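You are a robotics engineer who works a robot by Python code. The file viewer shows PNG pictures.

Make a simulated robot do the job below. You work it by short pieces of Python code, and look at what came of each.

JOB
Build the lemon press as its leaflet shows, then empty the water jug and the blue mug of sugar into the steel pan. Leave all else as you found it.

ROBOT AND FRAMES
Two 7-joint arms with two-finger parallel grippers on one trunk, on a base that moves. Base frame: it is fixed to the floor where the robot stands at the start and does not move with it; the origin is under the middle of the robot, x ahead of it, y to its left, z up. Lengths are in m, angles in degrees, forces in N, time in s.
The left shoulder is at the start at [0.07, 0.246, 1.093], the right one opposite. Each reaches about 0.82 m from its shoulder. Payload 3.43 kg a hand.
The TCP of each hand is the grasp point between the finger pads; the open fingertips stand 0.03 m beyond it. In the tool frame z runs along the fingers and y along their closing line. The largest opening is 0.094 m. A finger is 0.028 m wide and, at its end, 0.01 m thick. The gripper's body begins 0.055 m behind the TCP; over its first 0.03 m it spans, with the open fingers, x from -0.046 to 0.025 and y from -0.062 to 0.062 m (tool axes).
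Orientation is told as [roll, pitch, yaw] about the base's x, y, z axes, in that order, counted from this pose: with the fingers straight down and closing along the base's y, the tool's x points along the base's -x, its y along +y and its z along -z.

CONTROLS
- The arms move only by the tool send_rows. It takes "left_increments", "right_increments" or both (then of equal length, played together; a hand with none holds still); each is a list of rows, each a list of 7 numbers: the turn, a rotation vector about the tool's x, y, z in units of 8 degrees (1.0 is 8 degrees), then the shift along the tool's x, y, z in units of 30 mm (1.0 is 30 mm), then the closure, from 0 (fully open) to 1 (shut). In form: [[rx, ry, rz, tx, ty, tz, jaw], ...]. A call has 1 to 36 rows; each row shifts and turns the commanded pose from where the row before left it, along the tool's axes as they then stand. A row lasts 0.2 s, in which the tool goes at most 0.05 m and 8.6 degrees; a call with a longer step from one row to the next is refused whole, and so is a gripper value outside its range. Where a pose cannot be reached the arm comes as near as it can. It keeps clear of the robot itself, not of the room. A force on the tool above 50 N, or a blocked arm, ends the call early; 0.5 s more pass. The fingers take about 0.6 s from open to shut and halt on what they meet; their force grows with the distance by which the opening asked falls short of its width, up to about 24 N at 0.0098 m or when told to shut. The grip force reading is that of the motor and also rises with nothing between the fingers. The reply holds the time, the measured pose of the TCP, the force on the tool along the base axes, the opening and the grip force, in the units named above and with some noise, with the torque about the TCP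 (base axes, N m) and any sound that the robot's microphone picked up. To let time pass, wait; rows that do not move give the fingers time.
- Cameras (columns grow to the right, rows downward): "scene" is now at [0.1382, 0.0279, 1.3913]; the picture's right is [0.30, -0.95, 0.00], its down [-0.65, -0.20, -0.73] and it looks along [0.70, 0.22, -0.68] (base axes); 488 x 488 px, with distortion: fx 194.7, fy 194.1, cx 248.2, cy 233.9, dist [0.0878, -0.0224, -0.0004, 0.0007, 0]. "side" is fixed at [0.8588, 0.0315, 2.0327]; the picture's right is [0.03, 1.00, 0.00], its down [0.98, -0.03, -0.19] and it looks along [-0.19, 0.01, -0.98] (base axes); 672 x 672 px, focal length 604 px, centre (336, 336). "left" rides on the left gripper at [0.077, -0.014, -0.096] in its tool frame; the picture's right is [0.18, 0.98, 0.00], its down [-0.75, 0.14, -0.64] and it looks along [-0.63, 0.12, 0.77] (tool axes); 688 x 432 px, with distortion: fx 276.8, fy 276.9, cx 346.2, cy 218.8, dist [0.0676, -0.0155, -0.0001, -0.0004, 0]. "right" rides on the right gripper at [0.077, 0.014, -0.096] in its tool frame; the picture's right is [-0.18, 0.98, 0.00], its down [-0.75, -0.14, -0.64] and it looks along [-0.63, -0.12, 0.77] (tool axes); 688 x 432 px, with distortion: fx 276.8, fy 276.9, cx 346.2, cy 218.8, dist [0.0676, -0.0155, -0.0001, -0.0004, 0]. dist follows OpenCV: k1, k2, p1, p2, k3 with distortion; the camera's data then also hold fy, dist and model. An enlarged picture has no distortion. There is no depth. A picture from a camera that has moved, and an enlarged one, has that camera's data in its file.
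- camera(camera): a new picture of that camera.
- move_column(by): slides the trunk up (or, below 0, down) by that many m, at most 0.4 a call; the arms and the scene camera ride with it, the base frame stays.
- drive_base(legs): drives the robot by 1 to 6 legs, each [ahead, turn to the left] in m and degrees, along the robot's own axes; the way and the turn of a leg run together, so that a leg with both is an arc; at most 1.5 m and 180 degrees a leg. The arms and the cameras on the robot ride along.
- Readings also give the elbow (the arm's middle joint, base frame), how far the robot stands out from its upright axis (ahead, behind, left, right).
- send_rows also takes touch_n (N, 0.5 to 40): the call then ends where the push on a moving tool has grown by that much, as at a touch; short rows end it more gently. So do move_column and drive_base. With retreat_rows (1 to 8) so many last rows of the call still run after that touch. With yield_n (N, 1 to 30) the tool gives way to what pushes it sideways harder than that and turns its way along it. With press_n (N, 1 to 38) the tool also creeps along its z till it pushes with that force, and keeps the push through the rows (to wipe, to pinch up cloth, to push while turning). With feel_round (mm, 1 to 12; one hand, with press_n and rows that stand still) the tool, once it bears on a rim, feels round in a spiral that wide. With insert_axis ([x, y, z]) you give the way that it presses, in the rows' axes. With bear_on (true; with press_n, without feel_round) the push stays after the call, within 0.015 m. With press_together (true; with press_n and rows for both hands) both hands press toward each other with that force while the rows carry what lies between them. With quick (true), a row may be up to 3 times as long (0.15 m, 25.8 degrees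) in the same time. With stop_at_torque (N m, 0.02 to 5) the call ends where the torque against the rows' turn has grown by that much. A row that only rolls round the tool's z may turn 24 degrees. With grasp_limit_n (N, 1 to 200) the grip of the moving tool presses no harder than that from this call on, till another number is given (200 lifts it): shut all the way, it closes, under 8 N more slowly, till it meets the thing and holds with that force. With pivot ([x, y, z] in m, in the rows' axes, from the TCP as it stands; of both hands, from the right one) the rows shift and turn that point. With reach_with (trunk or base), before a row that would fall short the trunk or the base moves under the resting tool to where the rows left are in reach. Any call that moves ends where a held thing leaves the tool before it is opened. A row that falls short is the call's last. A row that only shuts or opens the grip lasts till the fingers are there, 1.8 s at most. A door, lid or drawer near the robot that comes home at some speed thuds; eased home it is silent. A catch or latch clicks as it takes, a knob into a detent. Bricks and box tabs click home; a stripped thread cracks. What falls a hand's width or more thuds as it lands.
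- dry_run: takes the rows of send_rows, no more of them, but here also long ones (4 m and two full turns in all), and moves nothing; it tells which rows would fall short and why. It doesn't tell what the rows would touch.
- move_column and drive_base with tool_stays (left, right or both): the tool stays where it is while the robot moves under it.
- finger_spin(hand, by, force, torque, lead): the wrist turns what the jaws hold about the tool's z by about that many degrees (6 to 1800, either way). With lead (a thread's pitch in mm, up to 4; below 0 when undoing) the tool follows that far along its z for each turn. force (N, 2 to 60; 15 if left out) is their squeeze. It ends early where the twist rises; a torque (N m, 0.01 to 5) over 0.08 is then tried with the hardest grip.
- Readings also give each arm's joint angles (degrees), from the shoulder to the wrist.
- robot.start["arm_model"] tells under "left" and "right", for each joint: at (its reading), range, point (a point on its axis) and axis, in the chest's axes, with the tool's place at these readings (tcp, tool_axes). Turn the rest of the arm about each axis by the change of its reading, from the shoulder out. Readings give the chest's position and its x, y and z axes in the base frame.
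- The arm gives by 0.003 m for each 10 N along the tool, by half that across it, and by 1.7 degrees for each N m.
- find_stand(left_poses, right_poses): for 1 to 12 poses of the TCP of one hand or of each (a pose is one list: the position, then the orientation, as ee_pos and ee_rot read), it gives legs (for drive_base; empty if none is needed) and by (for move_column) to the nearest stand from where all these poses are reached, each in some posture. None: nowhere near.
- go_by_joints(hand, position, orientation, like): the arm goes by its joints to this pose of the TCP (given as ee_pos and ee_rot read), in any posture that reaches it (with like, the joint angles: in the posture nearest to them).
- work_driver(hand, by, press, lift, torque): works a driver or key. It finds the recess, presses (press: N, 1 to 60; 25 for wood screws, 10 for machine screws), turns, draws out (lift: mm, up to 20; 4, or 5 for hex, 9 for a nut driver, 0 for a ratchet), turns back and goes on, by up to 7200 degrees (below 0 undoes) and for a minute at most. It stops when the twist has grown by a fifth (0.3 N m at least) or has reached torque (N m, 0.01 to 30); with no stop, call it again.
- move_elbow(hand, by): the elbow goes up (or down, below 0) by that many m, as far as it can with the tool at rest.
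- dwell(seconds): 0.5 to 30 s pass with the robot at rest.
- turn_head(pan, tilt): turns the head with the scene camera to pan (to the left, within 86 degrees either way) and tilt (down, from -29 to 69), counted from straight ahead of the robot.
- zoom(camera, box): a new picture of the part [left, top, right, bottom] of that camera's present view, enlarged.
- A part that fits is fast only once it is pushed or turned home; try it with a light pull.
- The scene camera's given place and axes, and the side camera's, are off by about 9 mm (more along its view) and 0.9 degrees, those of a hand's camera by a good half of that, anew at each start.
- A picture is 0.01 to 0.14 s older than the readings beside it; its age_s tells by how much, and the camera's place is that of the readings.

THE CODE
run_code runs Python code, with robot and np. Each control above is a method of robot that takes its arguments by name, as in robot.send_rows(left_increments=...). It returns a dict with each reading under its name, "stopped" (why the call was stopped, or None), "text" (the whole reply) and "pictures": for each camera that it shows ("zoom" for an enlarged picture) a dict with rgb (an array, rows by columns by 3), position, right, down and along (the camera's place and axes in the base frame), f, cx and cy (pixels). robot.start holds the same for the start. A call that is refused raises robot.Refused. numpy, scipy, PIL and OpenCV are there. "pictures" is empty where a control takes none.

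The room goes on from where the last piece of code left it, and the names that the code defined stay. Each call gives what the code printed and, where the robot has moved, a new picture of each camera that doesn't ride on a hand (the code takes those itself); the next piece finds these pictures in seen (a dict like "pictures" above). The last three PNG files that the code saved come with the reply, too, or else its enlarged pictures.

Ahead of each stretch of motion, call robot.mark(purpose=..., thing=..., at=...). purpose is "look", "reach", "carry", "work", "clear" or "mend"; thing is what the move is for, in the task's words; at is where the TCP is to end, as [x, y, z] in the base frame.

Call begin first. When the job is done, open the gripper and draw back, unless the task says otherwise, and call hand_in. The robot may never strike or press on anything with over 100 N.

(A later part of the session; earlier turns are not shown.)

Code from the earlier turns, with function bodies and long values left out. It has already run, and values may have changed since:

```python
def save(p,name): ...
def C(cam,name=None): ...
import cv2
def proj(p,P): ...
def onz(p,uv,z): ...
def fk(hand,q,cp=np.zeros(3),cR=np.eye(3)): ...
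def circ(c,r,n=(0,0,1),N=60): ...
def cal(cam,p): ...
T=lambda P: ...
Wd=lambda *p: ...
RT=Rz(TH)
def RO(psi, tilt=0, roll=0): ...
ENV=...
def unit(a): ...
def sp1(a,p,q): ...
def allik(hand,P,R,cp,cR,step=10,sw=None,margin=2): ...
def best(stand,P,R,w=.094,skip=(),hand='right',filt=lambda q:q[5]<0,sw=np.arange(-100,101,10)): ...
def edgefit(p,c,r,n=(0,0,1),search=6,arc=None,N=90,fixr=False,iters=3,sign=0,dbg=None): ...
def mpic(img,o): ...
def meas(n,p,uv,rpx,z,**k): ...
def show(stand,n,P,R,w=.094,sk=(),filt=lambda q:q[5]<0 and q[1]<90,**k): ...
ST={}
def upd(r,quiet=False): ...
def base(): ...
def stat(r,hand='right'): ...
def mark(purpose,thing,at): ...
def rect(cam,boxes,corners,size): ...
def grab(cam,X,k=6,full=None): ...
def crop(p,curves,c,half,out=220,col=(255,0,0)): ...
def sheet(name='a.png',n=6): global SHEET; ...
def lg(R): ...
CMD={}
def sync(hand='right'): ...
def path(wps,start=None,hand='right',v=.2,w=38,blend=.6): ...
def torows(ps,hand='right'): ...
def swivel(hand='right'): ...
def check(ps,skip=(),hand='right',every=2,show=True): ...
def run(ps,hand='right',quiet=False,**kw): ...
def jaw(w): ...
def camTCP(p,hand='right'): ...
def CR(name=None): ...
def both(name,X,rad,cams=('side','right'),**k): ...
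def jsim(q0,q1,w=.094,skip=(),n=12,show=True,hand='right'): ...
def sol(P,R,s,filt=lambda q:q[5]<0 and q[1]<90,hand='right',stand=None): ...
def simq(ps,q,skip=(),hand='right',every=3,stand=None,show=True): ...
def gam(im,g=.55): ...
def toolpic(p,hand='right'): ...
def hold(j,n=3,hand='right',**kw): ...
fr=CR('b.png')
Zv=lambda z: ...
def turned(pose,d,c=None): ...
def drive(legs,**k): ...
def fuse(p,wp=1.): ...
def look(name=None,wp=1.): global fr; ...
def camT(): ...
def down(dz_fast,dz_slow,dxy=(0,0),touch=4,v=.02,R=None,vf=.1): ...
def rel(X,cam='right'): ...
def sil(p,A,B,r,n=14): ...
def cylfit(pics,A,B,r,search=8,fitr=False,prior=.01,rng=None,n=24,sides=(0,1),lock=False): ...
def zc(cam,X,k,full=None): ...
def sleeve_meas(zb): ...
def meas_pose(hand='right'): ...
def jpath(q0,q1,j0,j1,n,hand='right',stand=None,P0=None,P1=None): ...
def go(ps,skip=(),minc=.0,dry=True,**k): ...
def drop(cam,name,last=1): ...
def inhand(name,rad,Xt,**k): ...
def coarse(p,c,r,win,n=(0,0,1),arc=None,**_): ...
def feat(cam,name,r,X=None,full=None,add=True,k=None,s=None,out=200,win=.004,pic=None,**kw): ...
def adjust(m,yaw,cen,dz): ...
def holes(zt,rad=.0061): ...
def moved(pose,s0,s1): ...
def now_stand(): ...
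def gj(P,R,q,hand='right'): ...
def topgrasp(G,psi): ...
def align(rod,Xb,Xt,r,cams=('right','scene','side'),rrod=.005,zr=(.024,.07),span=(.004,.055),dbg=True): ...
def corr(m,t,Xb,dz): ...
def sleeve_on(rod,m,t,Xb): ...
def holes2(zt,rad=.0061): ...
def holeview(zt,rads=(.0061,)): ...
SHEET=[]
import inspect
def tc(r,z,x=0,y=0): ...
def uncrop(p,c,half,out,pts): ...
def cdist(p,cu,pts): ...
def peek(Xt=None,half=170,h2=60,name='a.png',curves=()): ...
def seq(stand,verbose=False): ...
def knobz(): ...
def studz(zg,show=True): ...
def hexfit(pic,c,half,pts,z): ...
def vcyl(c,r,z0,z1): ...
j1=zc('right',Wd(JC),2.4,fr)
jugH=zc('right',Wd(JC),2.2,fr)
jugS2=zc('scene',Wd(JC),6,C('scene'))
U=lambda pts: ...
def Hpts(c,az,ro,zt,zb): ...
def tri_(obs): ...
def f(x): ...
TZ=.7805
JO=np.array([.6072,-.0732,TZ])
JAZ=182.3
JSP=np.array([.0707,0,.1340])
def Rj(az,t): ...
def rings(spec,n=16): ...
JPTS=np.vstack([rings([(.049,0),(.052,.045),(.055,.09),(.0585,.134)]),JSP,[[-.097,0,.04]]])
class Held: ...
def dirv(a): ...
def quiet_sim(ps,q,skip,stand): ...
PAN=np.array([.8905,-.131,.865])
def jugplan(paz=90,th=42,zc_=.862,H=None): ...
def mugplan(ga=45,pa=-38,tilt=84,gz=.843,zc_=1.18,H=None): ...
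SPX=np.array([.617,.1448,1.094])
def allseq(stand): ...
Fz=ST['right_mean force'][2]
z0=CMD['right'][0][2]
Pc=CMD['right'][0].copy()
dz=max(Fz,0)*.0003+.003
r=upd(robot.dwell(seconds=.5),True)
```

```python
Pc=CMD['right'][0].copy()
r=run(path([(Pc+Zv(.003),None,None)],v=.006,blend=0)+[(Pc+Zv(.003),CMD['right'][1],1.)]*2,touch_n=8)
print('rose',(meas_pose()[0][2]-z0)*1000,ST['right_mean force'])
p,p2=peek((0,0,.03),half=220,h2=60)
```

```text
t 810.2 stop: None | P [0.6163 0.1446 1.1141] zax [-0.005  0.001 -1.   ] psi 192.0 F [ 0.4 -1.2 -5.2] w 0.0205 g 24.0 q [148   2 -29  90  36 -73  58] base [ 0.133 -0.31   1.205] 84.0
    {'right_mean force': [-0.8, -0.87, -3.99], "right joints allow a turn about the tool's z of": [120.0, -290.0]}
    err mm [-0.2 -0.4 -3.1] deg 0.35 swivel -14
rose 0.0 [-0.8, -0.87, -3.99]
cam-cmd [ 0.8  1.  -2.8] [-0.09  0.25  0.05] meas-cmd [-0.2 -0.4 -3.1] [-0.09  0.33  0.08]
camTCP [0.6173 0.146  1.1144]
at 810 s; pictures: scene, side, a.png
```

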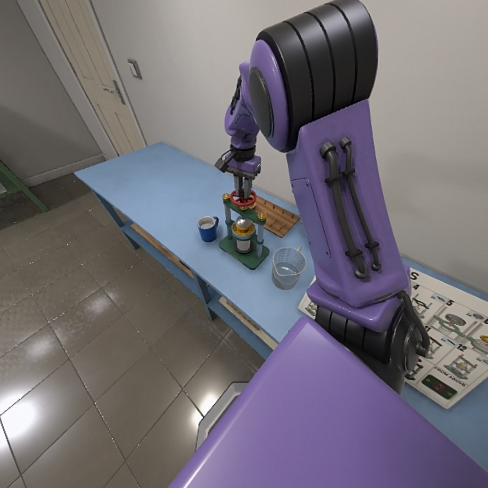

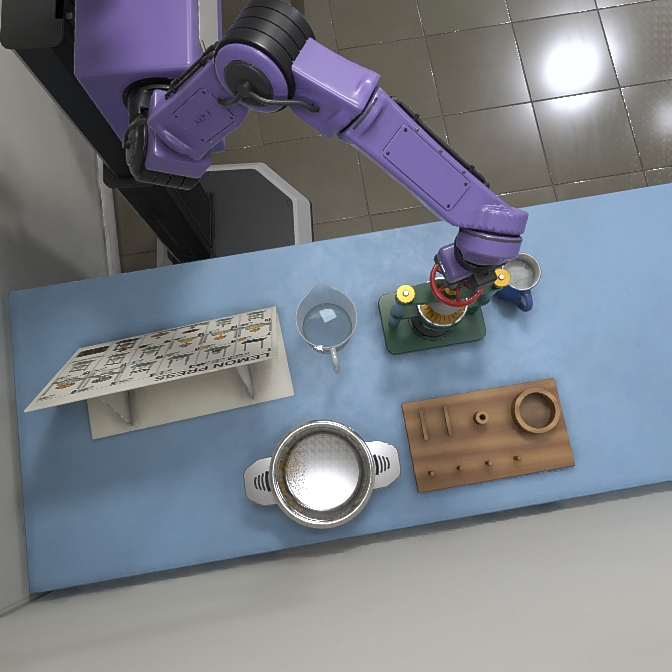

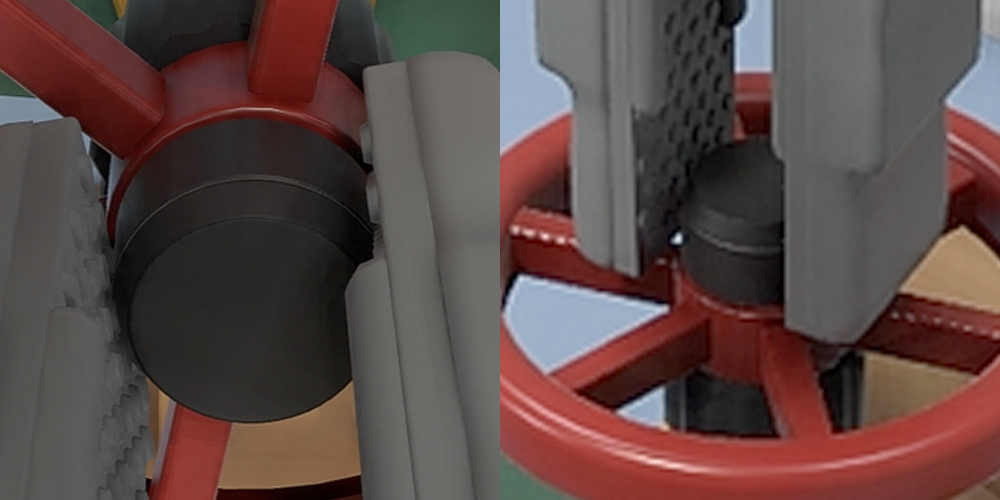

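```python
sync(); CMD['right'][0][2]+=.002; Pc=CMD['right'][0].copy()
mark('clear','black cap',Pc+Zv(.035))
hold(jaw(.04),1,quiet=True)
H,G,Rt,w,pour=jugplan(); A_=G-Rt[:,2]*.07+Zv(.005); print(G,A_)
ENV['spindle']=vcyl((.6165,.144),.014,1.03,1.097)
mark('reach','water jug',G)
ps=path([((Pc[0],Pc[1],1.15),None,None,.1),((.68,.05,1.14),RO(187,12),None),((.745,-.05,1.05),RO(JAZ,35),None),(A_+Zv(.04),Rt,None),(A_,None,None,.08)],v=.2)
q=simq(ps,ST['right_joint angles'],skip=('table','spindle','wheel'),every=3)
r=go(ps,skip=('table','spindle','wheel'))
look('a.png'); Pq,Rq=camTCP(fr)
hz=zc('right',Wd([.69,-.07,.87]),2.5,fr)
cu=[np.array(Hpts(JO,2.3,.096,.904,.8205)),circ(Wd([JO[0],JO[1],.914]),.0574,N=48)]
fs=C('scene'); pz=zc('scene',Wd([.617,.145,.95]),4,fs)
save(np.hstack([gam(crop(hz,cu,Wd([.69,-.07,.87]),210,700),.8),gam(crop(pz,[],Wd([.617,.145,.95]),240,700),.8)]),'b.png')
```

```text
[ 0.6913 -0.0698  0.8516] [ 0.7381 -0.0679  0.9086]
   2 [0.622 0.136 1.138] [151   2 -30  90  37 -78  60] e0.000 sw-13 (0.07, 'nutR', 'hand')
   5 [0.673 0.06  1.135] [156  13 -38  92  37 -85  56] e0.000 sw-5 (0.069, 'nutR', 'hand')
   8 [ 0.725 -0.019  1.077] [156  32 -45  86  40 -96  53] e0.000 sw2 (0.084, 'bar', 'hand')
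   11 [ 0.741 -0.062  0.984] [ 146   49  -42   77   40 -100   49] e0.000 sw5 (0.049, 'jugH', 'hand')
   14 [ 0.738 -0.068  0.919] [135  57 -33  72  38 -97  47] e0.000 sw6 (0.009, 'jugH', 'hand')
   16 [ 0.738 -0.068  0.909] [133  58 -31  71  37 -97  46] e0.000 sw6 (0.009, 'jugH', 'hand')
worst (0.009, 'jugH', 'hand', 14) rows 17 maxerr 0.000 maxdq 7
worst (0.009, 'jugH', 'hand', 14) rows 17 maxerr 0.000 maxdq 7
t 815.9 stop: None | P [ 0.7385 -0.0684  0.9097] zax [-0.666 -0.028 -0.745] psi 182.3 F [0.3 0.2 0.5] w 0.0395 g 0.1 q [133  58 -32  71  37 -96  47] base [ 0.133 -0.31   1.205] 84.0
    {"right joints allow a turn about the tool's z of": [130.0, -240.0]}
    err mm [ 0.4 -0.5  1.1] deg 0.25 swivel 7
cam-cmd [-0.3 -0.5  1.6] [-0.14 -0.16 -0.04] meas-cmd [ 0.4 -0.5  1.1] [-0.14 -0.21 -0.02]
at 816 s; pictures: scene, side, a.png, b.png
```

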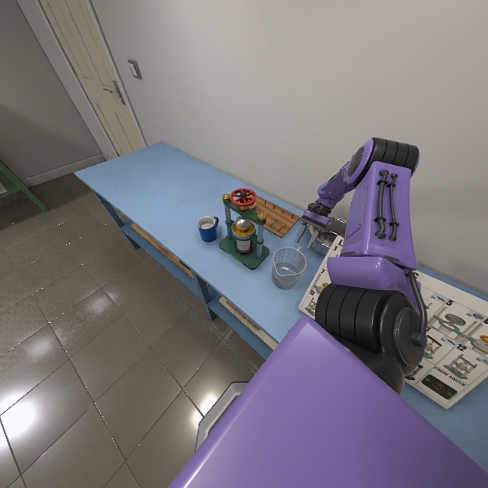

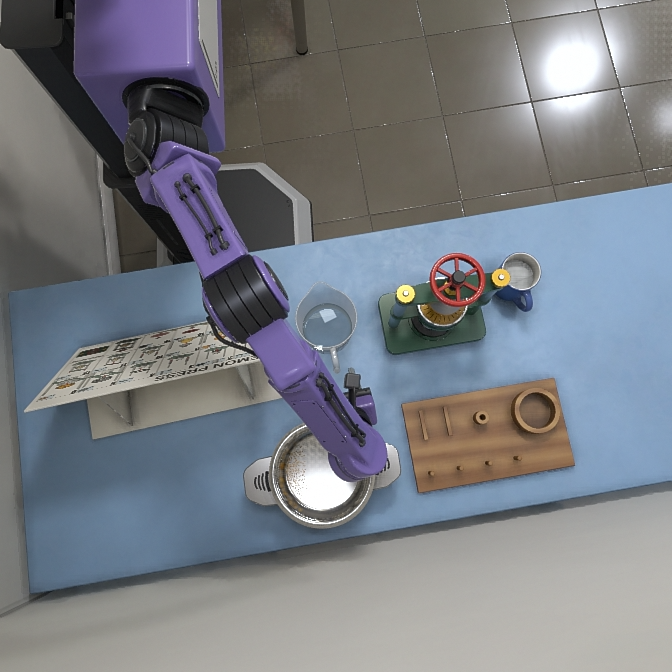

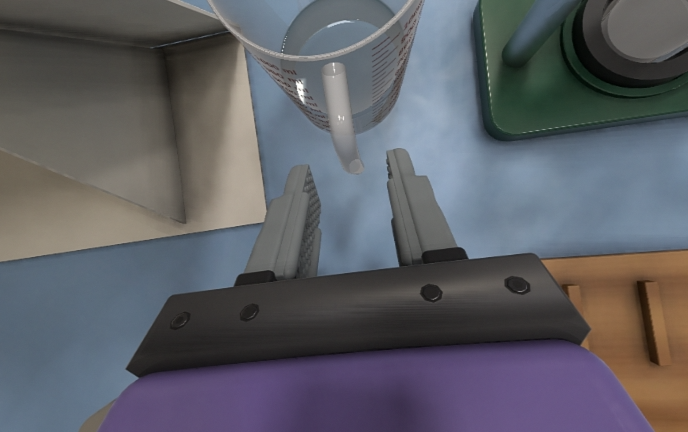

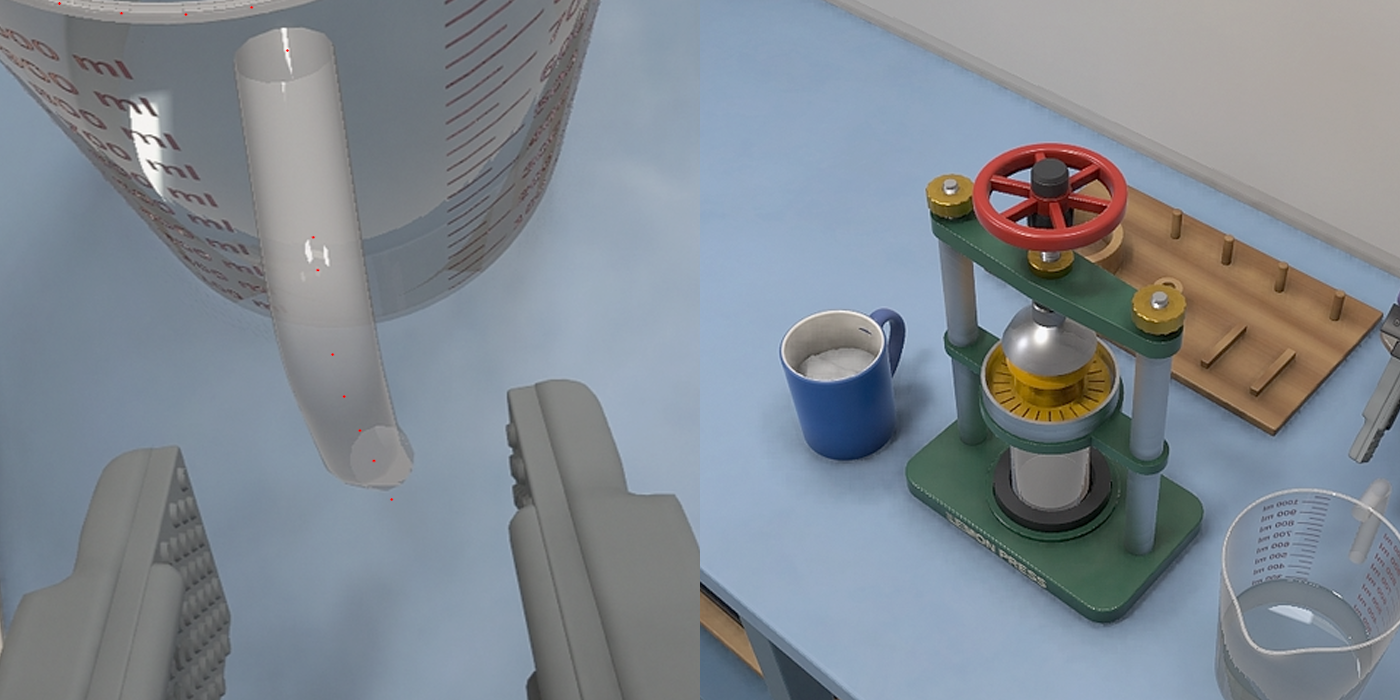

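```python
js=zc('scene',Wd([.69,-.07,.87]),6,fs)
def planeview(p,az=2.3,out=560):
    rr=np.linspace(.04,.12,out*8//14); zz=np.linspace(.93,.79,out); Rr,Zz=np.meshgrid(rr,zz)
    X=JO*[1,1,0]+Rr.reshape(-1,1)*dirv(az)+Zz.reshape(-1,1)*np.array([0,0,1.]); X=np.array([Wd(x) for x in X[[0]]]) if False else (X@RT.T)+ (Wd(np.zeros(3)))
    uv=proj(p,X).reshape(out,-1,2).astype(np.float32)-.5; im=cv2.remap(p['rgb'],uv[...,0],uv[...,1],cv2.INTER_CUBIC)
    g=im.astype(float); g=(g-np.percentile(g,2))/(np.percentile(g,98)-np.percentile(g,2)); im=(np.clip(g,0,1)*255).astype(np.uint8).copy()
    for r_ in np.arange(.05,.12,.01):
        for z_ in np.arange(.80,.93,.01): cv2.circle(im,(int((r_-.04)/.08*im.shape[1]),int((.93-z_)/.14*out)),1,(255,0,0) if abs(r_-.09)>.001 else (0,255,0),-1)
    return im
save(np.hstack([planeview(x,out=770) for x in (jugH,j1,jugS2,js)]),'a.png')
```

```text
at 816 s; pictures: a.png
```

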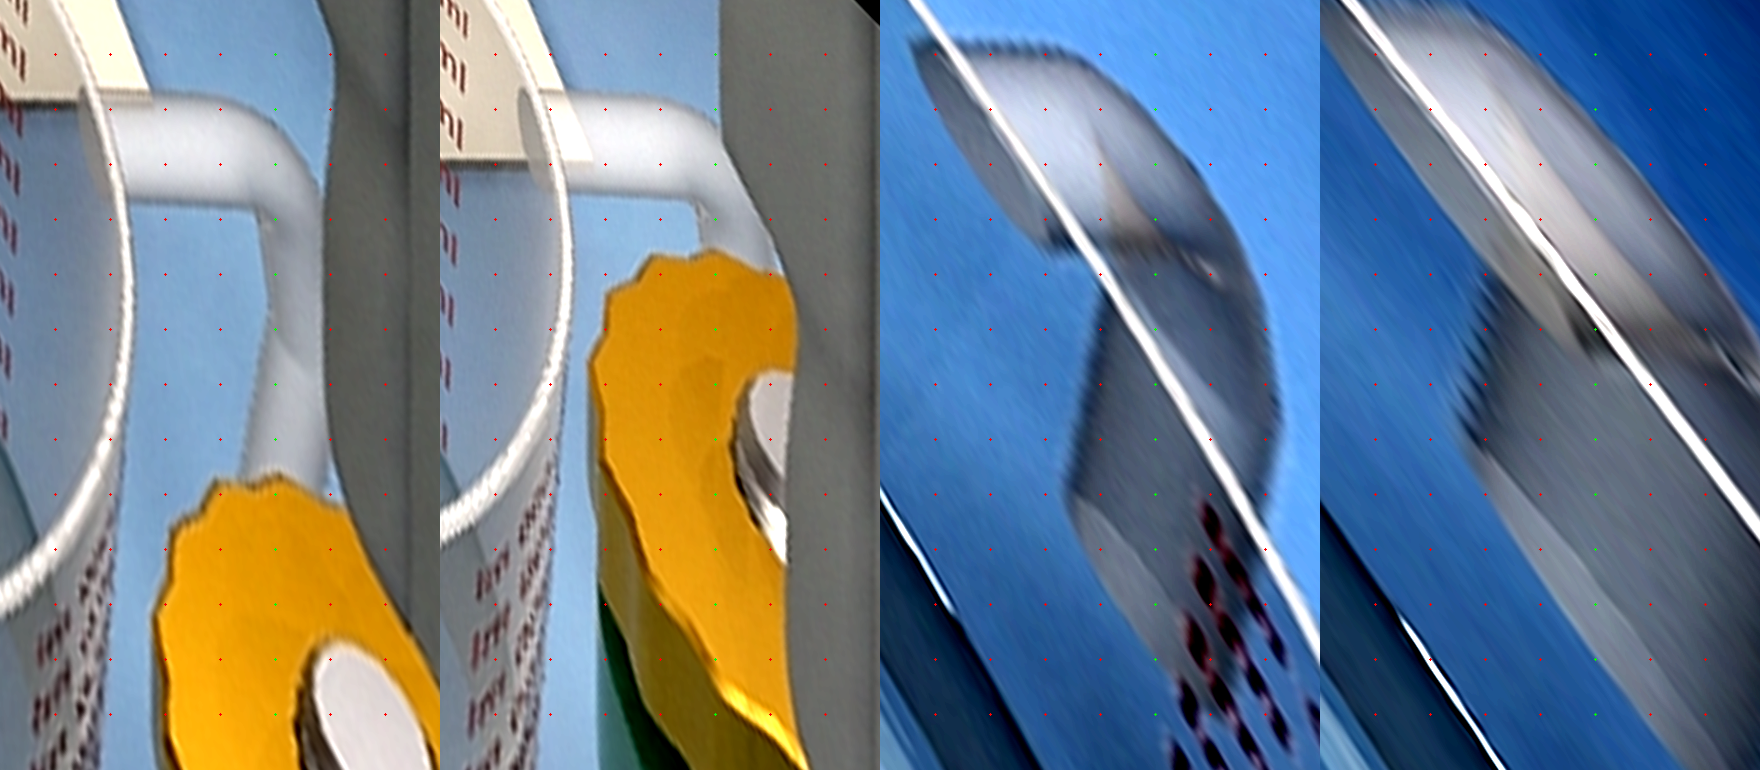

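```python
ch=Wd([.69,-.07,.87]); o=T(hz['position'])
def ray(pic,uv): return unit(T(onz(pic,uv,.5))-T(pic['position']))
for n,pt in [('tipL',(165,447)),('ribL',(165,565)),('tipR',(535,385)),('ribR',(522,507))]:
    d=Rq.T@ray(hz,uncrop(hz,ch,210,700,[pt])[0]); ot=Rq.T@(o-Pq); t=(.0135-ot[0])/d[0]; print(n,((ot+t*d)*1000).round(1))
for n,pt,z in [('root',(286,55),.9035),('bar',(312,230),.9035),('end',(382,458),.8205)]:
    X=T(onz(hz,uncrop(hz,ch,210,700,[pt])[0],z)); print(n,X,(Rq.T@(X-Pq)*1000).round(1))
c,rr,e=edgefit(cal('right',fr),Wd([JO[0],JO[1],.914]),.0574,search=4,arc=[(-60,60)],fixr=True); print(T(c))
```

```text
Traceback (most recent call last):
  File "code3", line 19, in onz
    o,d=ray(p,uv); return o+d*(z-o[2])/d[2]
        ~~~^^^^^^
  File "code208", line 2, in ray
    def ray(pic,uv): return unit(T(onz(pic,uv,.5))-T(pic['position']))
                                   ~~~^^^^^^^^^^^
  File "code3", line 19, in onz
    o,d=ray(p,uv); return o+d*(z-o[2])/d[2]
        ~~~^^^^^^
  File "code208", line 2, in ray
    def ray(pic,uv): return unit(T(onz(pic,uv,.5))-T(pic['position']))
                                   ~~~^^^^^^^^^^^
RecursionError: maximum recursion depth exceeded
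at 816 s; pictures: none, as the robot has not moved
```

```python
import linecache,re
found=[]
for k in list(linecache.cache):
    if k.startswith('code') and k!='code208':
        L=linecache.getlines(k)
        for i,l in enumerate(L):
            if l.startswith('def ray('):
                j=i+1
                while j<len(L) and L[j].startswith(' '): j+=1
                found.append((k,''.join(L[i:j])))
for k,s in found: print(k,'\n',s)
exec(found[-1][1])
def rayT(pic,uv): return unit(T(onz(pic,uv,.5))-T(pic['position']))
ch=Wd([.69,-.07,.87]); o=T(hz['position'])
for n,pt in [('tipL',(165,447)),('ribL',(165,565)),('tipR',(535,385)),('ribR',(522,507))]:
    d=Rq.T@rayT(hz,uncrop(hz,ch,210,700,[pt])[0]); ot=Rq.T@(o-Pq); t=(.0135-ot[0])/d[0]; print(n,((ot+t*d)*1000).round(1))
for n,pt,z in [('root',(286,55),.9035),('bar',(312,230),.9035),('end',(382,458),.8205)]:
    X=T(onz(hz,uncrop(hz,ch,210,700,[pt])[0],z)); print(n,X,(Rq.T@(X-Pq)*1000).round(1))
c,rr,e=edgefit(cal('right',fr),Wd([JO[0],JO[1],.914]),.0574,search=4,arc=[(-60,60)],fixr=True); print(T(c))
```

```text
code3 
 def ray(p,uv):
    u,v=uv
    if 'dist' in p:
        K=np.array([[p['f'],0,p['cx']],[0,p.get('fy',p['f']),p['cy']],[0,0,1.]])
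        x,y=cv2.undistortPointsIter(np.array([[[u,v]]],float),K,np.array(p['dist'],float),None,None,(3,50,1e-9))[0,0]
    else: x,y=(u-p['cx'])/p['f'],(v-p['cy'])/p['f']
    d=p['along']+x*p['right']+y*p['down']
    return np.array(p['position'],float),d/np.linalg.norm(d)

tipL [ 13.5 -22.6  31.4]
ribL [ 13.5 -19.2   3.8]
tipR [13.5 24.2 31.2]
ribR [13.5 19.5  4.2]
root [ 0.6644 -0.0711  0.9035] [50.2  0.2 53.9]
bar [ 0.6861 -0.0701  0.9035] [34.1  0.4 39.5]
end [ 0.6952 -0.0703  0.8205] [-28.1   0.   95.3]
[ 0.6056 -0.0735  0.914 ]
at 816 s; pictures: none, as the robot has not moved
```

```python
JOp=np.array([.6059,-.0734,TZ])
LC=JOp+dirv(2.3)*.0928; LC[2]=.846
Gp=LC+Rt[:,0]*.012-Rt[:,2]*.0005; dG=Gp-Pq; dG+=Rt[:,1]*(0.0002-dG@Rt[:,1]); print(Gp,Rt.T@dG)
G1=CMD['right'][0]+dG
run(path([(G1-Rt[:,2]*.012,None,jaw(.03))],v=.06,blend=.3),quiet=True)
r=run(path([(G1,None,None)],v=.015,blend=0),touch_n=2.5)
look('a.png'); Pq,Rq=camTCP(fr)
hz=zc('right',Wd([.69,-.07,.865]),2.5,fr); js=zc('scene',Wd([.68,-.07,.865]),6,C('scene'))
cu=[np.array([Wd(JOp*[1,1,0]+dirv(2.3)*a+Zv(z)) for a,z in[(.058,.9035),(.083,.9035),(.094,.885),(.096,.872),(.0928,.846),(.0906,.8205)]]),circ(Wd([JOp[0],JOp[1],.914]),.0574,N=48)]
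save(np.hstack([gam(crop(hz,cu,Wd([.69,-.07,.865]),210,700),.8),gam(crop(js,cu,Wd([.68,-.07,.865]),150,700),.8)]),'b.png')
```

```text
[ 0.69   -0.07    0.8544] [-0.0018  0.0002  0.0734]
t 819.4 stop: None | P [ 0.69   -0.0703  0.8537] zax [-0.668 -0.03  -0.743] psi 182.4 F [ 0.2  0.7 -0.4] w 0.0299 g 0.0 q [126  58 -26  78  33 -83  40] base [ 0.133 -0.31   1.205] 84.0
    {"right joints allow a turn about the tool's z of": [140.0, -230.0]}
    err mm [-0.4 -0.3 -0. ] deg 0.18 swivel 7
cam-cmd [ 0.6  0.2 -0.4] [-0.14  0.14 -0.04] meas-cmd [-0.4 -0.3 -0. ] [-0.13  0.11  0.07]
at 819 s; pictures: scene, side, a.png, b.png
```

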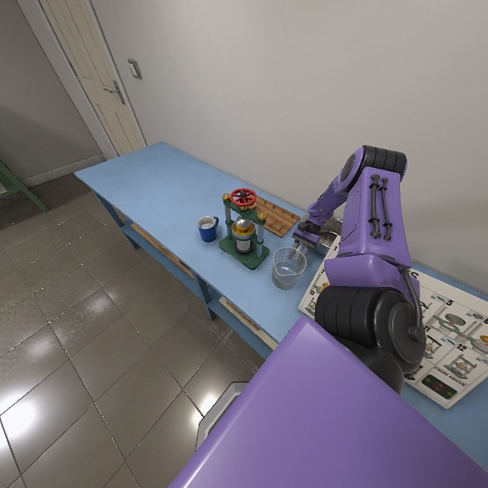

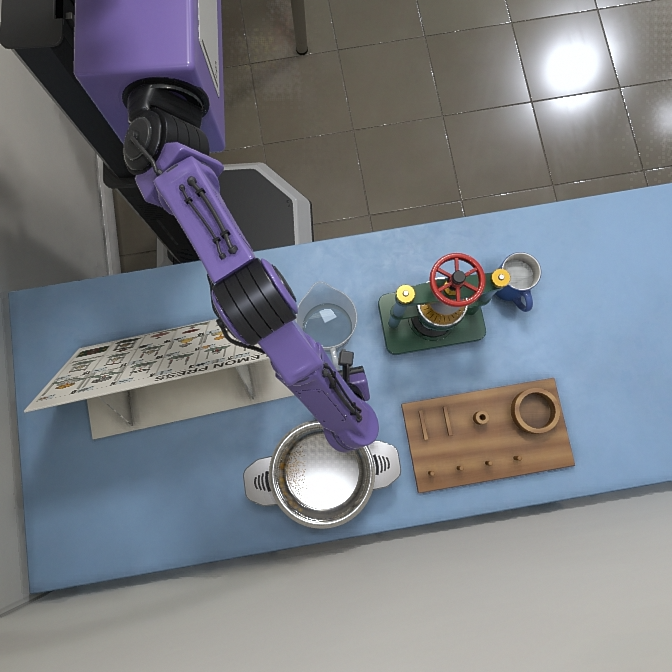

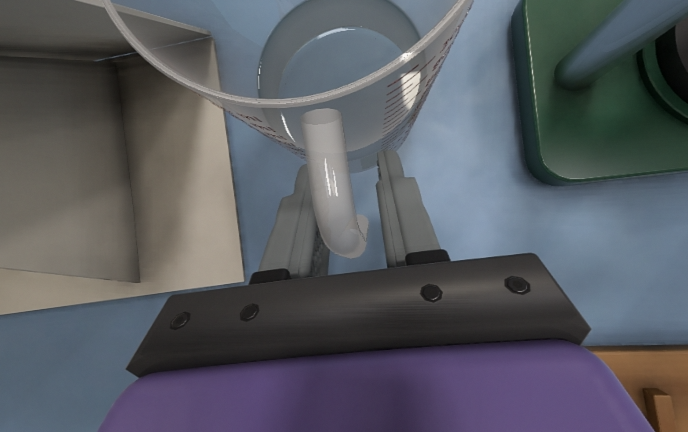

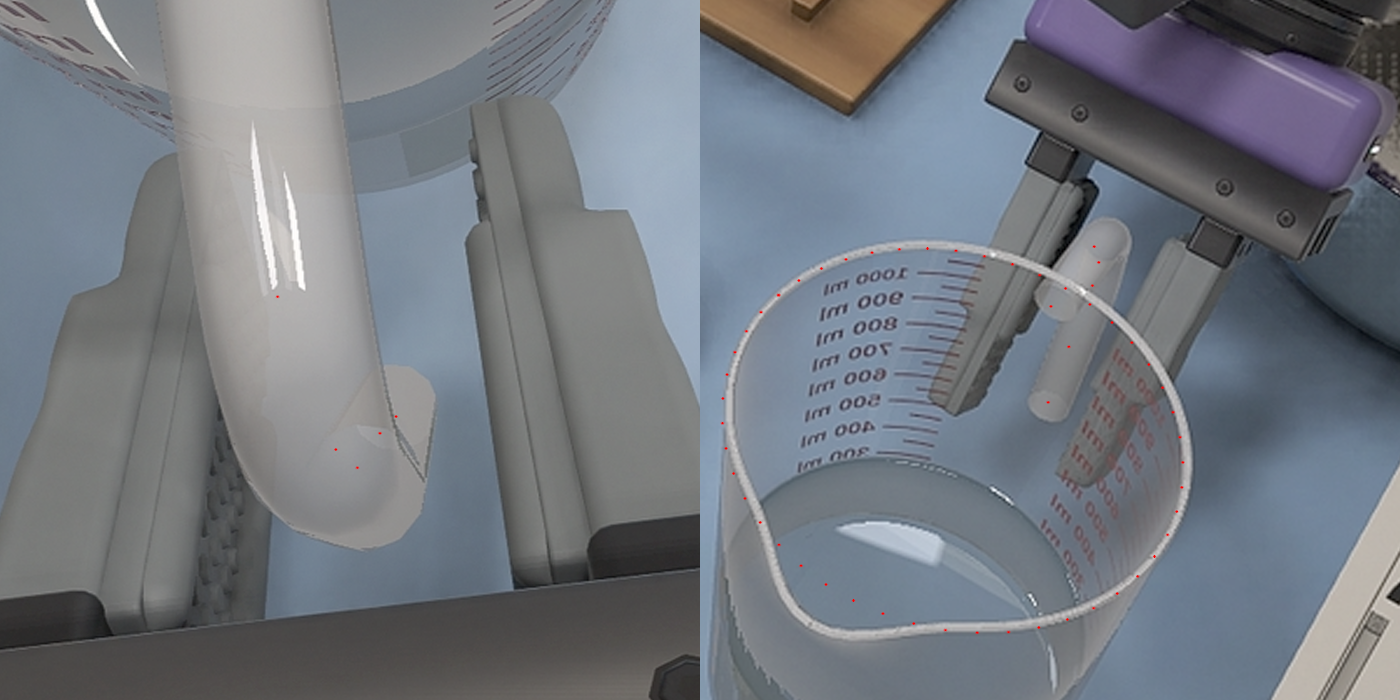

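```python
r=hold(1,1); look(); ref=fr; GJ=CMD['right'][0].copy(); GJR=CMD['right'][1].copy()
mark('carry','water jug',(.89,-.34,.97))
r=run(path([(GJ+Zv(.02),None,None)],v=.035,blend=.4)+[(GJ+Zv(.02),GJR,1.)]*3)
print(ST['right_mean force'],RT.T@ST['right_wrist_torque'])
look()
save(np.hstack([ref['rgb'][:300,80:520],fr['rgb'][:300,80:520],(np.abs(ref['rgb'].astype(int)-fr['rgb'])[:300,80:520]*3).clip(0,255).astype(np.uint8)]),'a.png')
```

```text
t 820.0 stop: None | P [ 0.69   -0.0705  0.8535] zax [-0.669 -0.029 -0.743] psi 182.3 F [ 0.9  0.7 -0.1] w 0.0167 g 24.1 q [127  58 -26  78  33 -83  40] base [ 0.133 -0.31   1.205] 84.0
    {'right_mean force': [0.62, 0.02, 0.55], "right joints allow a turn about the tool's z of": [140.0, -230.0]}
    err mm [-0.5 -0.4 -0.1] deg 0.05 swivel 7
cam-cmd [ 0.4 -0.1 -0.5] [-0.01  0.04 -0.1 ] meas-cmd [-0.5 -0.4 -0.1] [ 0.03  0.03 -0.01]
t 822.1 stop: None | P [ 0.6907 -0.0698  0.8737] zax [-0.663 -0.028 -0.748] psi 182.3 F [ 0.3 -0.4 -4.4] w 0.0167 g 24.2 q [132  56 -31  81  34 -83  40] base [ 0.133 -0.31   1.205] 84.0
    {'right_mean force': [0.09, 0.23, -3.56], "right joints allow a turn about the tool's z of": [140.0, -230.0]}
    err mm [0.3 0.4 0.3] deg 0.41 swivel 6
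[0.09, 0.23, -3.56] [ 0.03   -0.3066 -0.01  ]
cam-cmd [-0.2  0.8  1.2] [ 0.06 -0.27  0.09] meas-cmd [0.3 0.4 0.3] [ 0.12 -0.39  0.06]
at 822 s; pictures: scene, side, a.png
```

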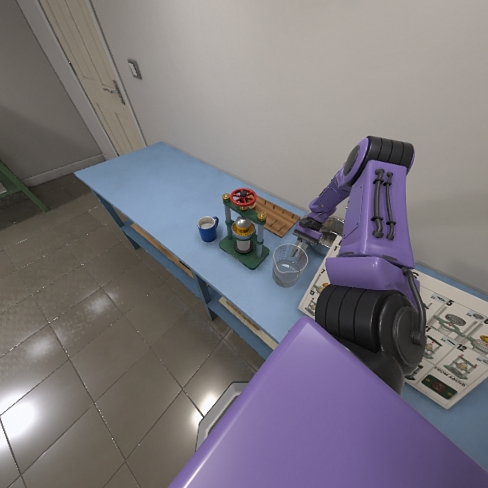

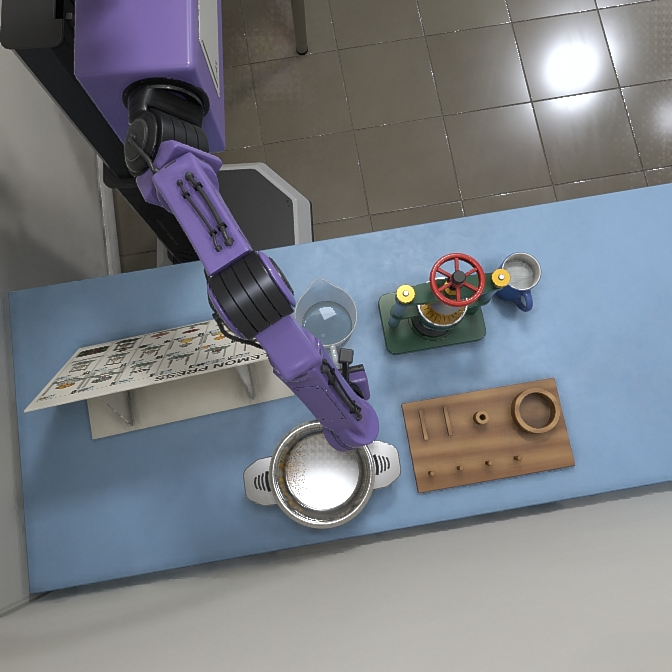

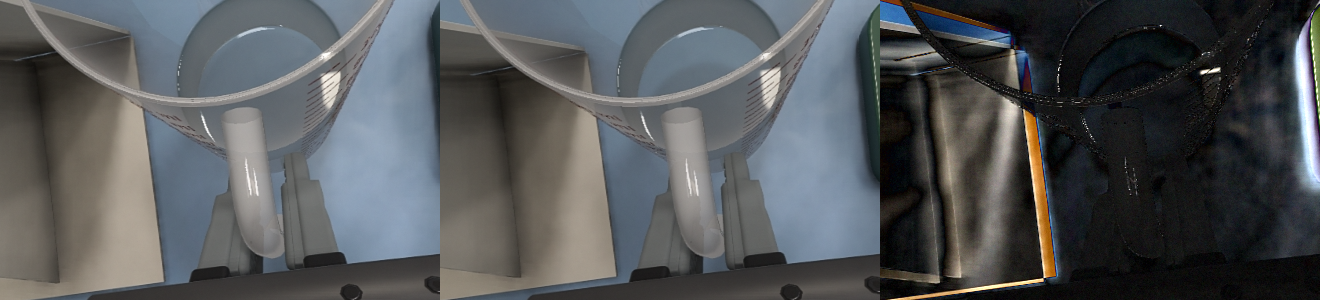

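```python
R0=Rj(JAZ,0); JO=JOp+ (GJ-Gp)*[1,1,0]*0; H=Held(np.array([JOp[0]+.0004,JOp[1],TZ]),R0,GJ,GJR,JPTS,JSP); JO=np.array([JOp[0]+.0004,JOp[1],TZ])
d=dirv(90); Lp=lambda back,z:np.r_[(PAN-d*back)[:2],z]
wJ=[(*H.tool(JO+[.03,.01,.115],R0),None,.1),(*H.tool(np.array([.745,-.062,.905]),Rj(150,0)),None,.12),(*H.tool(np.array([.825,-.125,.905]),Rj(116,0)),None,.12),(*H.bylip(Lp(.045,1.035),Rj(90,5)),None,.12)]
pourJ=[(*H.bylip(Lp(b,z),Rj(90,t)),None) for t,b,z in [(20,.043,1.012),(35,.041,.985),(48,.04,.96),(60,.035,.935),(72,.03,.91),(85,.025,.895),(100,.02,.892),(110,.02,.895)]]
ps=path(wJ+pourJ[:2],w=26)
q=simq(ps,ST['right_joint angles'],skip=('table','jug','jugH'),every=3); print(H.clear(ps,('table','jug','jugH')))
ps2=path(pourJ[2:],start=ps[-1],w=12); simq(ps2,q,skip=('table','jug','jugH'),every=4); print(H.clear(ps2,('table','jug','jugH')))
print(robot.dry_run(right_increments=torows(ps[:36]))['text'])
print(robot.dry_run(right_increments=torows(ps[1::3]+ps2[2::3]))['text'])
```

```text
2 [ 0.699 -0.067  0.902] [137  54 -35  82  35 -87  42] e0.000 sw6 (0.056, 'pan', 'hand')
   5 [ 0.718 -0.063  0.954] [144  50 -40  80  39 -96  48] e0.000 sw6 (0.081, 'leaf', 'hand')
   8 [ 0.757 -0.077  0.972] [ 148   54  -47   75   45 -101   54] e0.000 sw5 (0.087, 'pan', 'hand')
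   11 [ 0.802 -0.098  0.976] [ 152   58  -54   68   53 -102   61] e0.000 sw3 (0.078, 'pan', 'hand')
   14 [ 0.831 -0.133  0.978] [ 158   60  -66   68   61 -100   64] e0.000 sw-1 (0.07, 'wallB', 'wrist')
   17 [ 0.851 -0.177  0.978] [163  60 -79  71  70 -97  65] e0.000 sw-7 (0.075, 'wallB', 'wrist')
   20 [ 0.868 -0.231  0.98 ] [167  60 -91  73  78 -95  66] e0.000 sw-14 (0.081, 'pan', 'hand')
   23 [ 0.883 -0.299  0.985] [ 169   61 -103   73   87  -96   68] e0.000 sw-23 (0.089, 'pan', 'hand')
   26 [ 0.89  -0.338  0.997] [ 164   59 -106   75   87  -91   70] e0.000 sw-29 (0.107, 'wallB', 'wrist')
   29 [ 0.89  -0.337  1.016] [151  51 -99  80  78 -83  72] e0.000 sw-36 (0.107, 'wallB', 'wrist')
   32 [ 0.89  -0.334  1.024] [144  48 -95  81  74 -79  74] e0.000 sw-39 (0.107, 'wallB', 'wrist')
worst (0.039, 'pan', 'hand', 0) rows 33 maxerr 0.000 maxdq 5
(0.021, 'pan', 30)
   3 [ 0.89  -0.328  1.028] [139  45 -93  83  71 -77  77] e0.000 sw-43 (0.107, 'wallB', 'wrist')
   7 [ 0.89  -0.315  1.035] [131  41 -89  84  67 -75  82] e0.000 sw-48 (0.107, 'wallB', 'wrist')
   11 [ 0.89  -0.297  1.038] [122  36 -85  84  63 -74  88] e0.000 sw-54 (0.107, 'wallB', 'wrist')
   15 [ 0.89  -0.274  1.038] [114  32 -82  82  59 -75  97] e0.000 sw-61 (0.107, 'wallB', 'wrist')
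   19 [ 0.89  -0.249  1.041] [107  29 -80  79  56 -79 106] e0.000 sw-66 (0.107, 'wallB', 'wrist')
   23 [ 0.89  -0.222  1.046] [101  26 -78  73  53 -86 115] e0.000 sw-71 (0.107, 'wallB', 'wrist')
   27 [ 0.89  -0.193  1.053] [ 96  25 -77  66  51 -95 125] e0.000 sw-75 (0.107, 'wallB', 'wrist')
   31 [ 0.89  -0.166  1.059] [  91   26  -76   57   50 -106  135] e0.000 sw-77 (0.107, 'wallB', 'wrist')
   34 [ 0.89  -0.155  1.061] [  89   26  -76   53   50 -110  138] e0.000 sw-78 (0.107, 'wallB', 'wrist')
worst (0.107, 'wallB', 'wrist', 0) rows 35 maxerr 0.000 maxdq 3
(0.019, 'pan', 3)
every row is in reach
every row is in reach
at 822 s; pictures: scene, side
```

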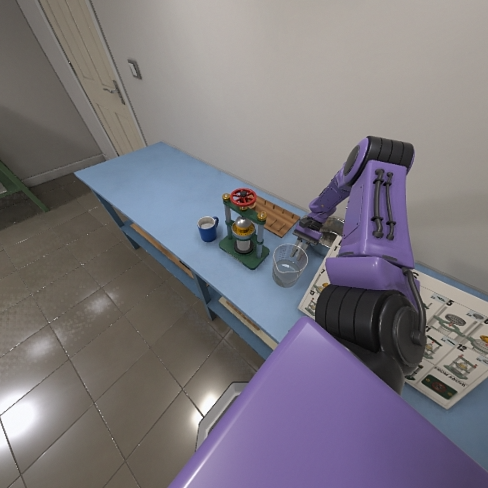

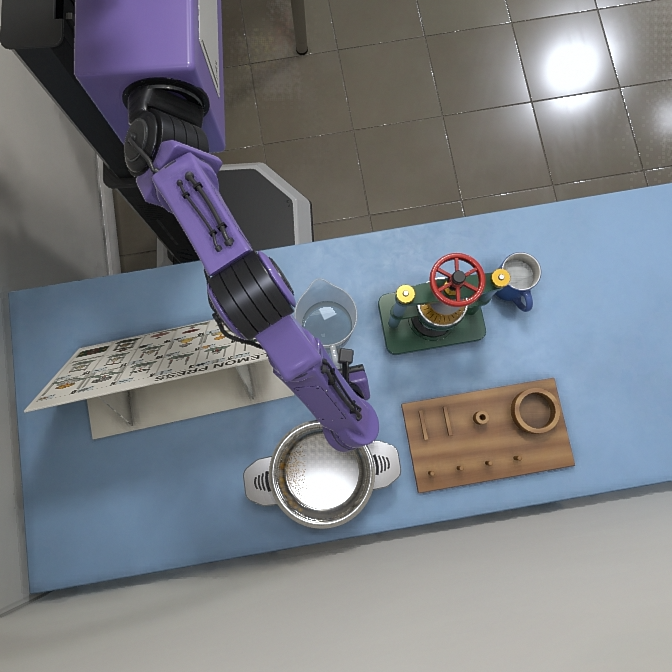

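```python
r=go(ps,skip=('table','jug','jugH'))
look(); fsd=C('side'); O_,R_=H.body(*meas_pose()); sp=O_+R_@JSP; print('spout',sp)
cu=[np.array([Wd(sp)]),circ(Wd(O_+R_@[0,0,.134]),.0574,RT@R_[:,2],N=24),circ(Wd(PAN),.087,N=24)]
pp1=zc('side',Wd(PAN+[0,-.06,.05]),2.5,fsd)
save(np.hstack([fr['rgb'],gam(crop(pp1,cu,Wd(PAN+[0,-.06,.05]),300,432),.9)]),'a.png')
ps2=path(pourJ[2:],w=11); simq(ps2,ST['right_joint angles'],skip=('table','jug','jugH'),every=8)
```

```text
worst (0.039, 'pan', 'hand', 0) rows 33 maxerr 0.000 maxdq 5
t 829.5 stop: None | P [ 0.8901 -0.3359  1.0244] zax [ 0.004 -0.122  0.993] psi 271.9 F [ 0.2  0.3 -3.5] w 0.0167 g 23.8 q [132  49 -95  81  89 -88  73] base [ 0.135 -0.311  1.206] 84.0
    {"right joints allow a turn about the tool's z of": [90.0, -240.0]}
    err mm [-0.3 -1.9  0.6] deg 179.85 swivel -52
    resynced
cam-cmd [-0.1 -0.8 -0.9] [ -2.39 178.62  22.04] meas-cmd [0. 0. 0.] [0. 0. 0.]
spout [ 0.8854 -0.1882  1.1012]
   7 [ 0.89  -0.335  1.025] [   3   39  -91   28   82 -163   -4] e0.044 sw-178 (-0.069, 'strut', 'fore')
   15 [ 0.89  -0.333  1.026] [   7   35  -89   35   82 -163    1] e0.124 sw-170 (-0.068, 'strut', 'fore')
   23 [ 0.89  -0.332  1.027] [  16   32  -84   38   82 -163   12] e0.213 sw-156 (-0.045, 'pan', 'fore')
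   31 [ 0.89  -0.33   1.028] [  37   33  -72   40   82 -163   39] e0.281 sw-123 (-0.065, 'wallB', 'wrist')
   39 [ 0.89  -0.329  1.029] [  77   53  -54   39   82 -163   96] e0.234 sw-68 (-0.08, 'wallB', 'wrist')
   47 [ 0.89  -0.327  1.03 ] [  98   71  -40   39   82 -163  136] e0.138 sw-34 (-0.076, 'wallB', 'wrist')
   55 [ 0.89  -0.325  1.031] [ 151   77  -69   36   67 -163  152] e0.063 sw-8 (-0.056, 'wallB', 'wrist')
   63 [ 0.89  -0.324  1.032] [ 148   80  -68   22   73 -163  154] e0.008 sw-11 (-0.02, 'wallB', 'wrist')
   71 [ 0.89  -0.322  1.033] [ 140   59  -85   54   61 -112  109] e0.000 sw-36 (0.028, 'wallB', 'wrist')
   79 [ 0.89  -0.321  1.034] [137  46 -89  76  62 -83  89] e0.000 sw-42 (0.083, 'wallB', 'wrist')
   87 [ 0.89  -0.3    1.038] [127  37 -85  84  59 -72  89] e0.000 sw-50 (0.107, 'wallB', 'wrist')
   95 [ 0.89  -0.256  1.04 ] [111  30 -79  80  53 -76 105] e0.000 sw-61 (0.107, 'wallB', 'wrist')
   103 [ 0.89  -0.204  1.05 ] [100  25 -76  69  49 -90 123] e0.000 sw-70 (0.107, 'wallB', 'wrist')
   111 [ 0.89  -0.157  1.061] [  91   26  -74   54   47 -109  139] e0.000 sw-75 (0.107, 'wallB', 'wrist')
   112 [ 0.89  -0.155  1.061] [  91   27  -74   53   47 -110  139] e0.000 sw-75 (0.107, 'wallB', 'wrist')
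worst (-0.081, 'wallB', 'wrist', 41) rows 113 maxerr 0.539 maxdq 76
at 829 s; pictures: scene, side, a.png
```

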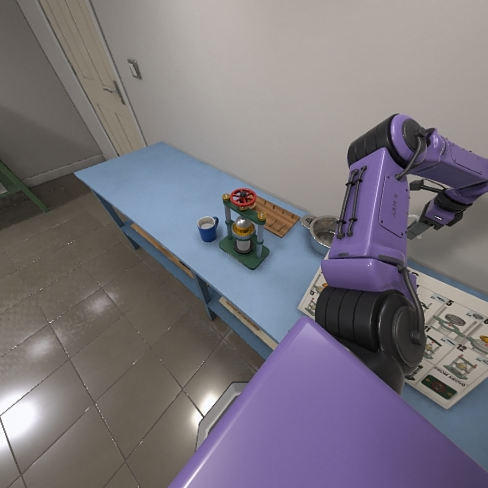

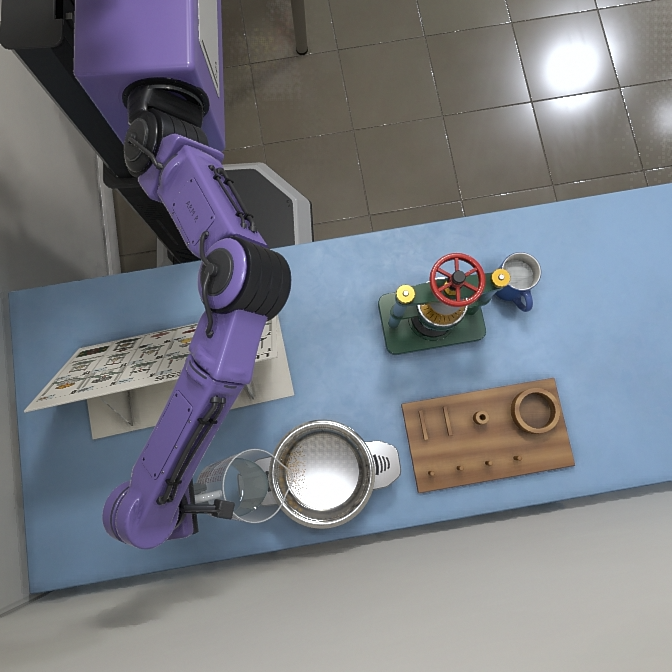

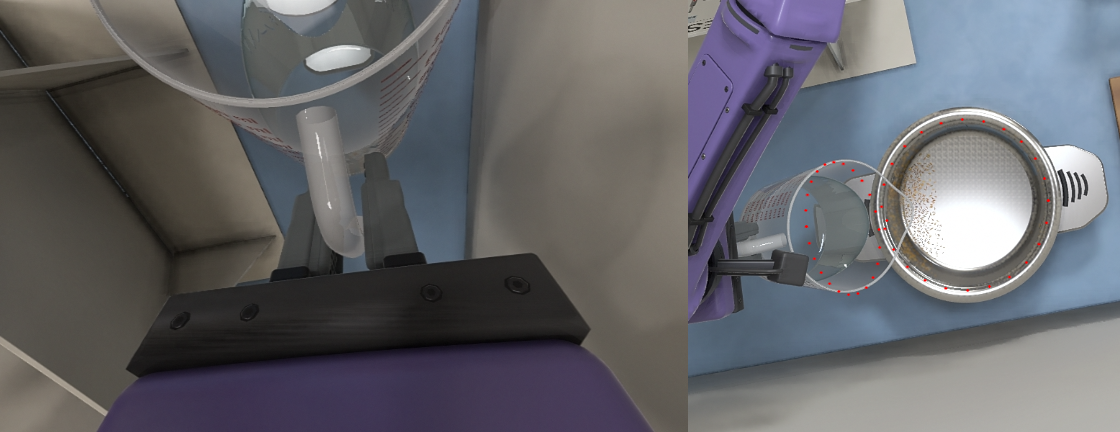

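```python
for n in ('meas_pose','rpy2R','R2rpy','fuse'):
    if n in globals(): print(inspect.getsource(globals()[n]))
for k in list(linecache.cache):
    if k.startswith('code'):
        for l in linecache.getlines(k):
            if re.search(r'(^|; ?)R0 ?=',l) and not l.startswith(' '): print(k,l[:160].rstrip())
import types
def names(co):
    s=set(co.co_names)
    for c in co.co_consts:
        if isinstance(c,types.CodeType): s|=names(c)
    return s
use={}
fl_=[(k,v) for k,v in globals().items() if isinstance(v,types.FunctionType) and v.__code__.co_filename.startswith('code')]+list(ENV.items())
for k,v in fl_:
    for n in names(v.__code__):
        if n in globals() and not callable(globals()[n]) and not isinstance(globals()[n],types.ModuleType): use.setdefault(n,[]).append(k)
print({k:v[:4] for k,v in use.items()})
```

```text
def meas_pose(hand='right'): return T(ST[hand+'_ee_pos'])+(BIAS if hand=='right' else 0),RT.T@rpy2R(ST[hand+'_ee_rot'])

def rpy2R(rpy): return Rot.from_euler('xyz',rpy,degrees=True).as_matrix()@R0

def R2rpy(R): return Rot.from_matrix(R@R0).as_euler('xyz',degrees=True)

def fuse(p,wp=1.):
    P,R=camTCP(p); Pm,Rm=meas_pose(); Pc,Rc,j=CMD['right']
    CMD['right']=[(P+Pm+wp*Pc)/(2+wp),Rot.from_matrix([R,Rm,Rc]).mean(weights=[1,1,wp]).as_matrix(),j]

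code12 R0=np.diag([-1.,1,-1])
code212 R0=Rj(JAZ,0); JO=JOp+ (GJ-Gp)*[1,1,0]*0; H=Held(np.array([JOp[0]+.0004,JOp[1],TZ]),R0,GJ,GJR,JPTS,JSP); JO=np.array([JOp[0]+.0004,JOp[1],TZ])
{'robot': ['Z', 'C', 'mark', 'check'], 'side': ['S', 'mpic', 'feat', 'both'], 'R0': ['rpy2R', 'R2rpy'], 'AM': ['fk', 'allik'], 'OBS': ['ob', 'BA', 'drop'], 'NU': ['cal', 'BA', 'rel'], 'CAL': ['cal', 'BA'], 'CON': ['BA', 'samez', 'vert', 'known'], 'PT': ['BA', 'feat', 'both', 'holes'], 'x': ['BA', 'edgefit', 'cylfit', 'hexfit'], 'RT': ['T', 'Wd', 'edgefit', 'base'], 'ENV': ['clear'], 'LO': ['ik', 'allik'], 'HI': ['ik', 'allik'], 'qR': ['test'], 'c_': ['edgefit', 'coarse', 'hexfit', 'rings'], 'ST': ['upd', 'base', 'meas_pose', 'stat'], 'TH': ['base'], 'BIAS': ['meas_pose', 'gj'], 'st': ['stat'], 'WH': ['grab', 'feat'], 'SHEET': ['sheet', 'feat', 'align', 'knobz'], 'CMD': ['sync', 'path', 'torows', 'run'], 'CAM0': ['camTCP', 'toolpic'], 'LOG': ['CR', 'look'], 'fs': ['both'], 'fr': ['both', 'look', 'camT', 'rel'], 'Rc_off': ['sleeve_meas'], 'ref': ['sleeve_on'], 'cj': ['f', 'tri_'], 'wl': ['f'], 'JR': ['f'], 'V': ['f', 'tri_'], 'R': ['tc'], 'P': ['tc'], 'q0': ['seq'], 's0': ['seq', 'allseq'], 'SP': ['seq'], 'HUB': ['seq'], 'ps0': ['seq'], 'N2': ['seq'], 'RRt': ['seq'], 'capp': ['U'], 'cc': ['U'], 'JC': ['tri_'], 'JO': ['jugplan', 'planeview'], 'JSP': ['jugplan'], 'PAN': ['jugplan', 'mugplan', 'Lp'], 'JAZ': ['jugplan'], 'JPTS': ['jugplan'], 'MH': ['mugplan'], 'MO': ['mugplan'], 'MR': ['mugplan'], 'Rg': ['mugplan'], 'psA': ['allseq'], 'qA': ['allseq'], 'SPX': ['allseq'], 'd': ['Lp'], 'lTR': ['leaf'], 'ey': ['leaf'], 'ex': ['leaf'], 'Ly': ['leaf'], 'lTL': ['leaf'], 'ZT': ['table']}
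at 829 s; pictures: none, as the robot has not moved
```

```python
R0=np.diag([-1.,1,-1]); RJ0=Rj(JAZ,0)
CMD['right']=list(ps[-1]); Pm,Rm=meas_pose(); print((Pm-ps[-1][0])*1000,np.degrees(lg(Rm@ps[-1][1].T)))
O_,R_=H.body(Pm,Rm); sp=O_+R_@JSP; print('spout',sp)
cu=[np.array([Wd(sp)]),circ(Wd(O_+R_@[0,0,.134]),.0574,RT@R_[:,2],N=24),circ(Wd(PAN),.087,N=24)]
save(gam(crop(pp1,cu,Wd(PAN+[0,-.06,.05]),220,700),.9),'a.png')
ps2=path(pourJ[2:],w=11); q=simq(ps2,ST['right_joint angles'],skip=('table','jug','jugH','wallB'),every=4)
cp,cR,_=base(); print(fk('right',q,cp,cR)[2][3]); print(robot.dry_run(right_increments=torows(ps2[1::2]))['text'],len(ps2))
```

```text
[-0.2637 -1.9367  0.6175] [ 0.0061  0.1805 -0.2766]
spout [ 0.8909 -0.1739  0.9856]
   3 [ 0.89  -0.328  1.028] [127  45 -93  83  86 -85  74] e0.000 sw-55 (0.137, 'pan', 'hand')
   7 [ 0.89  -0.318  1.034] [120  41 -90  84  82 -82  78] e0.000 sw-60 (0.141, 'pan', 'hand')
   11 [ 0.89  -0.301  1.038] [113  36 -88  84  79 -81  84] e0.000 sw-65 (0.141, 'pan', 'hand')
   15 [ 0.89  -0.281  1.038] [107  32 -86  83  75 -81  90] e0.000 sw-71 (0.141, 'pan', 'hand')
   19 [ 0.89 -0.26  1.04] [100  29 -84  80  71 -83  98] e0.000 sw-76 (0.143, 'pan', 'hand')
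   23 [ 0.89  -0.235  1.043] [ 95  26 -84  76  68 -87 107] e0.000 sw-80 (0.14, 'leaf', 'fore')
   27 [ 0.89  -0.21   1.049] [ 91  24 -83  71  64 -93 116] e0.000 sw-84 (0.126, 'wheel', 'upper')
   31 [ 0.89  -0.183  1.055] [  88   24  -83   63   62 -101  125] e0.000 sw-86 (0.113, 'nutR', 'fore')
   35 [ 0.89 -0.16  1.06] [  85   25  -82   55   60 -110  134] e0.000 sw-88 (0.098, 'nutR', 'fore')
   37 [ 0.89  -0.155  1.061] [  84   25  -82   53   60 -112  136] e0.000 sw-88 (0.096, 'nutR', 'fore')
worst (0.096, 'nutR', 'fore', 36) rows 38 maxerr 0.000 maxdq 2
[ 0.5629 -0.0376  1.1763]
every row is in reach 38
at 829 s; pictures: scene, side, a.png
```

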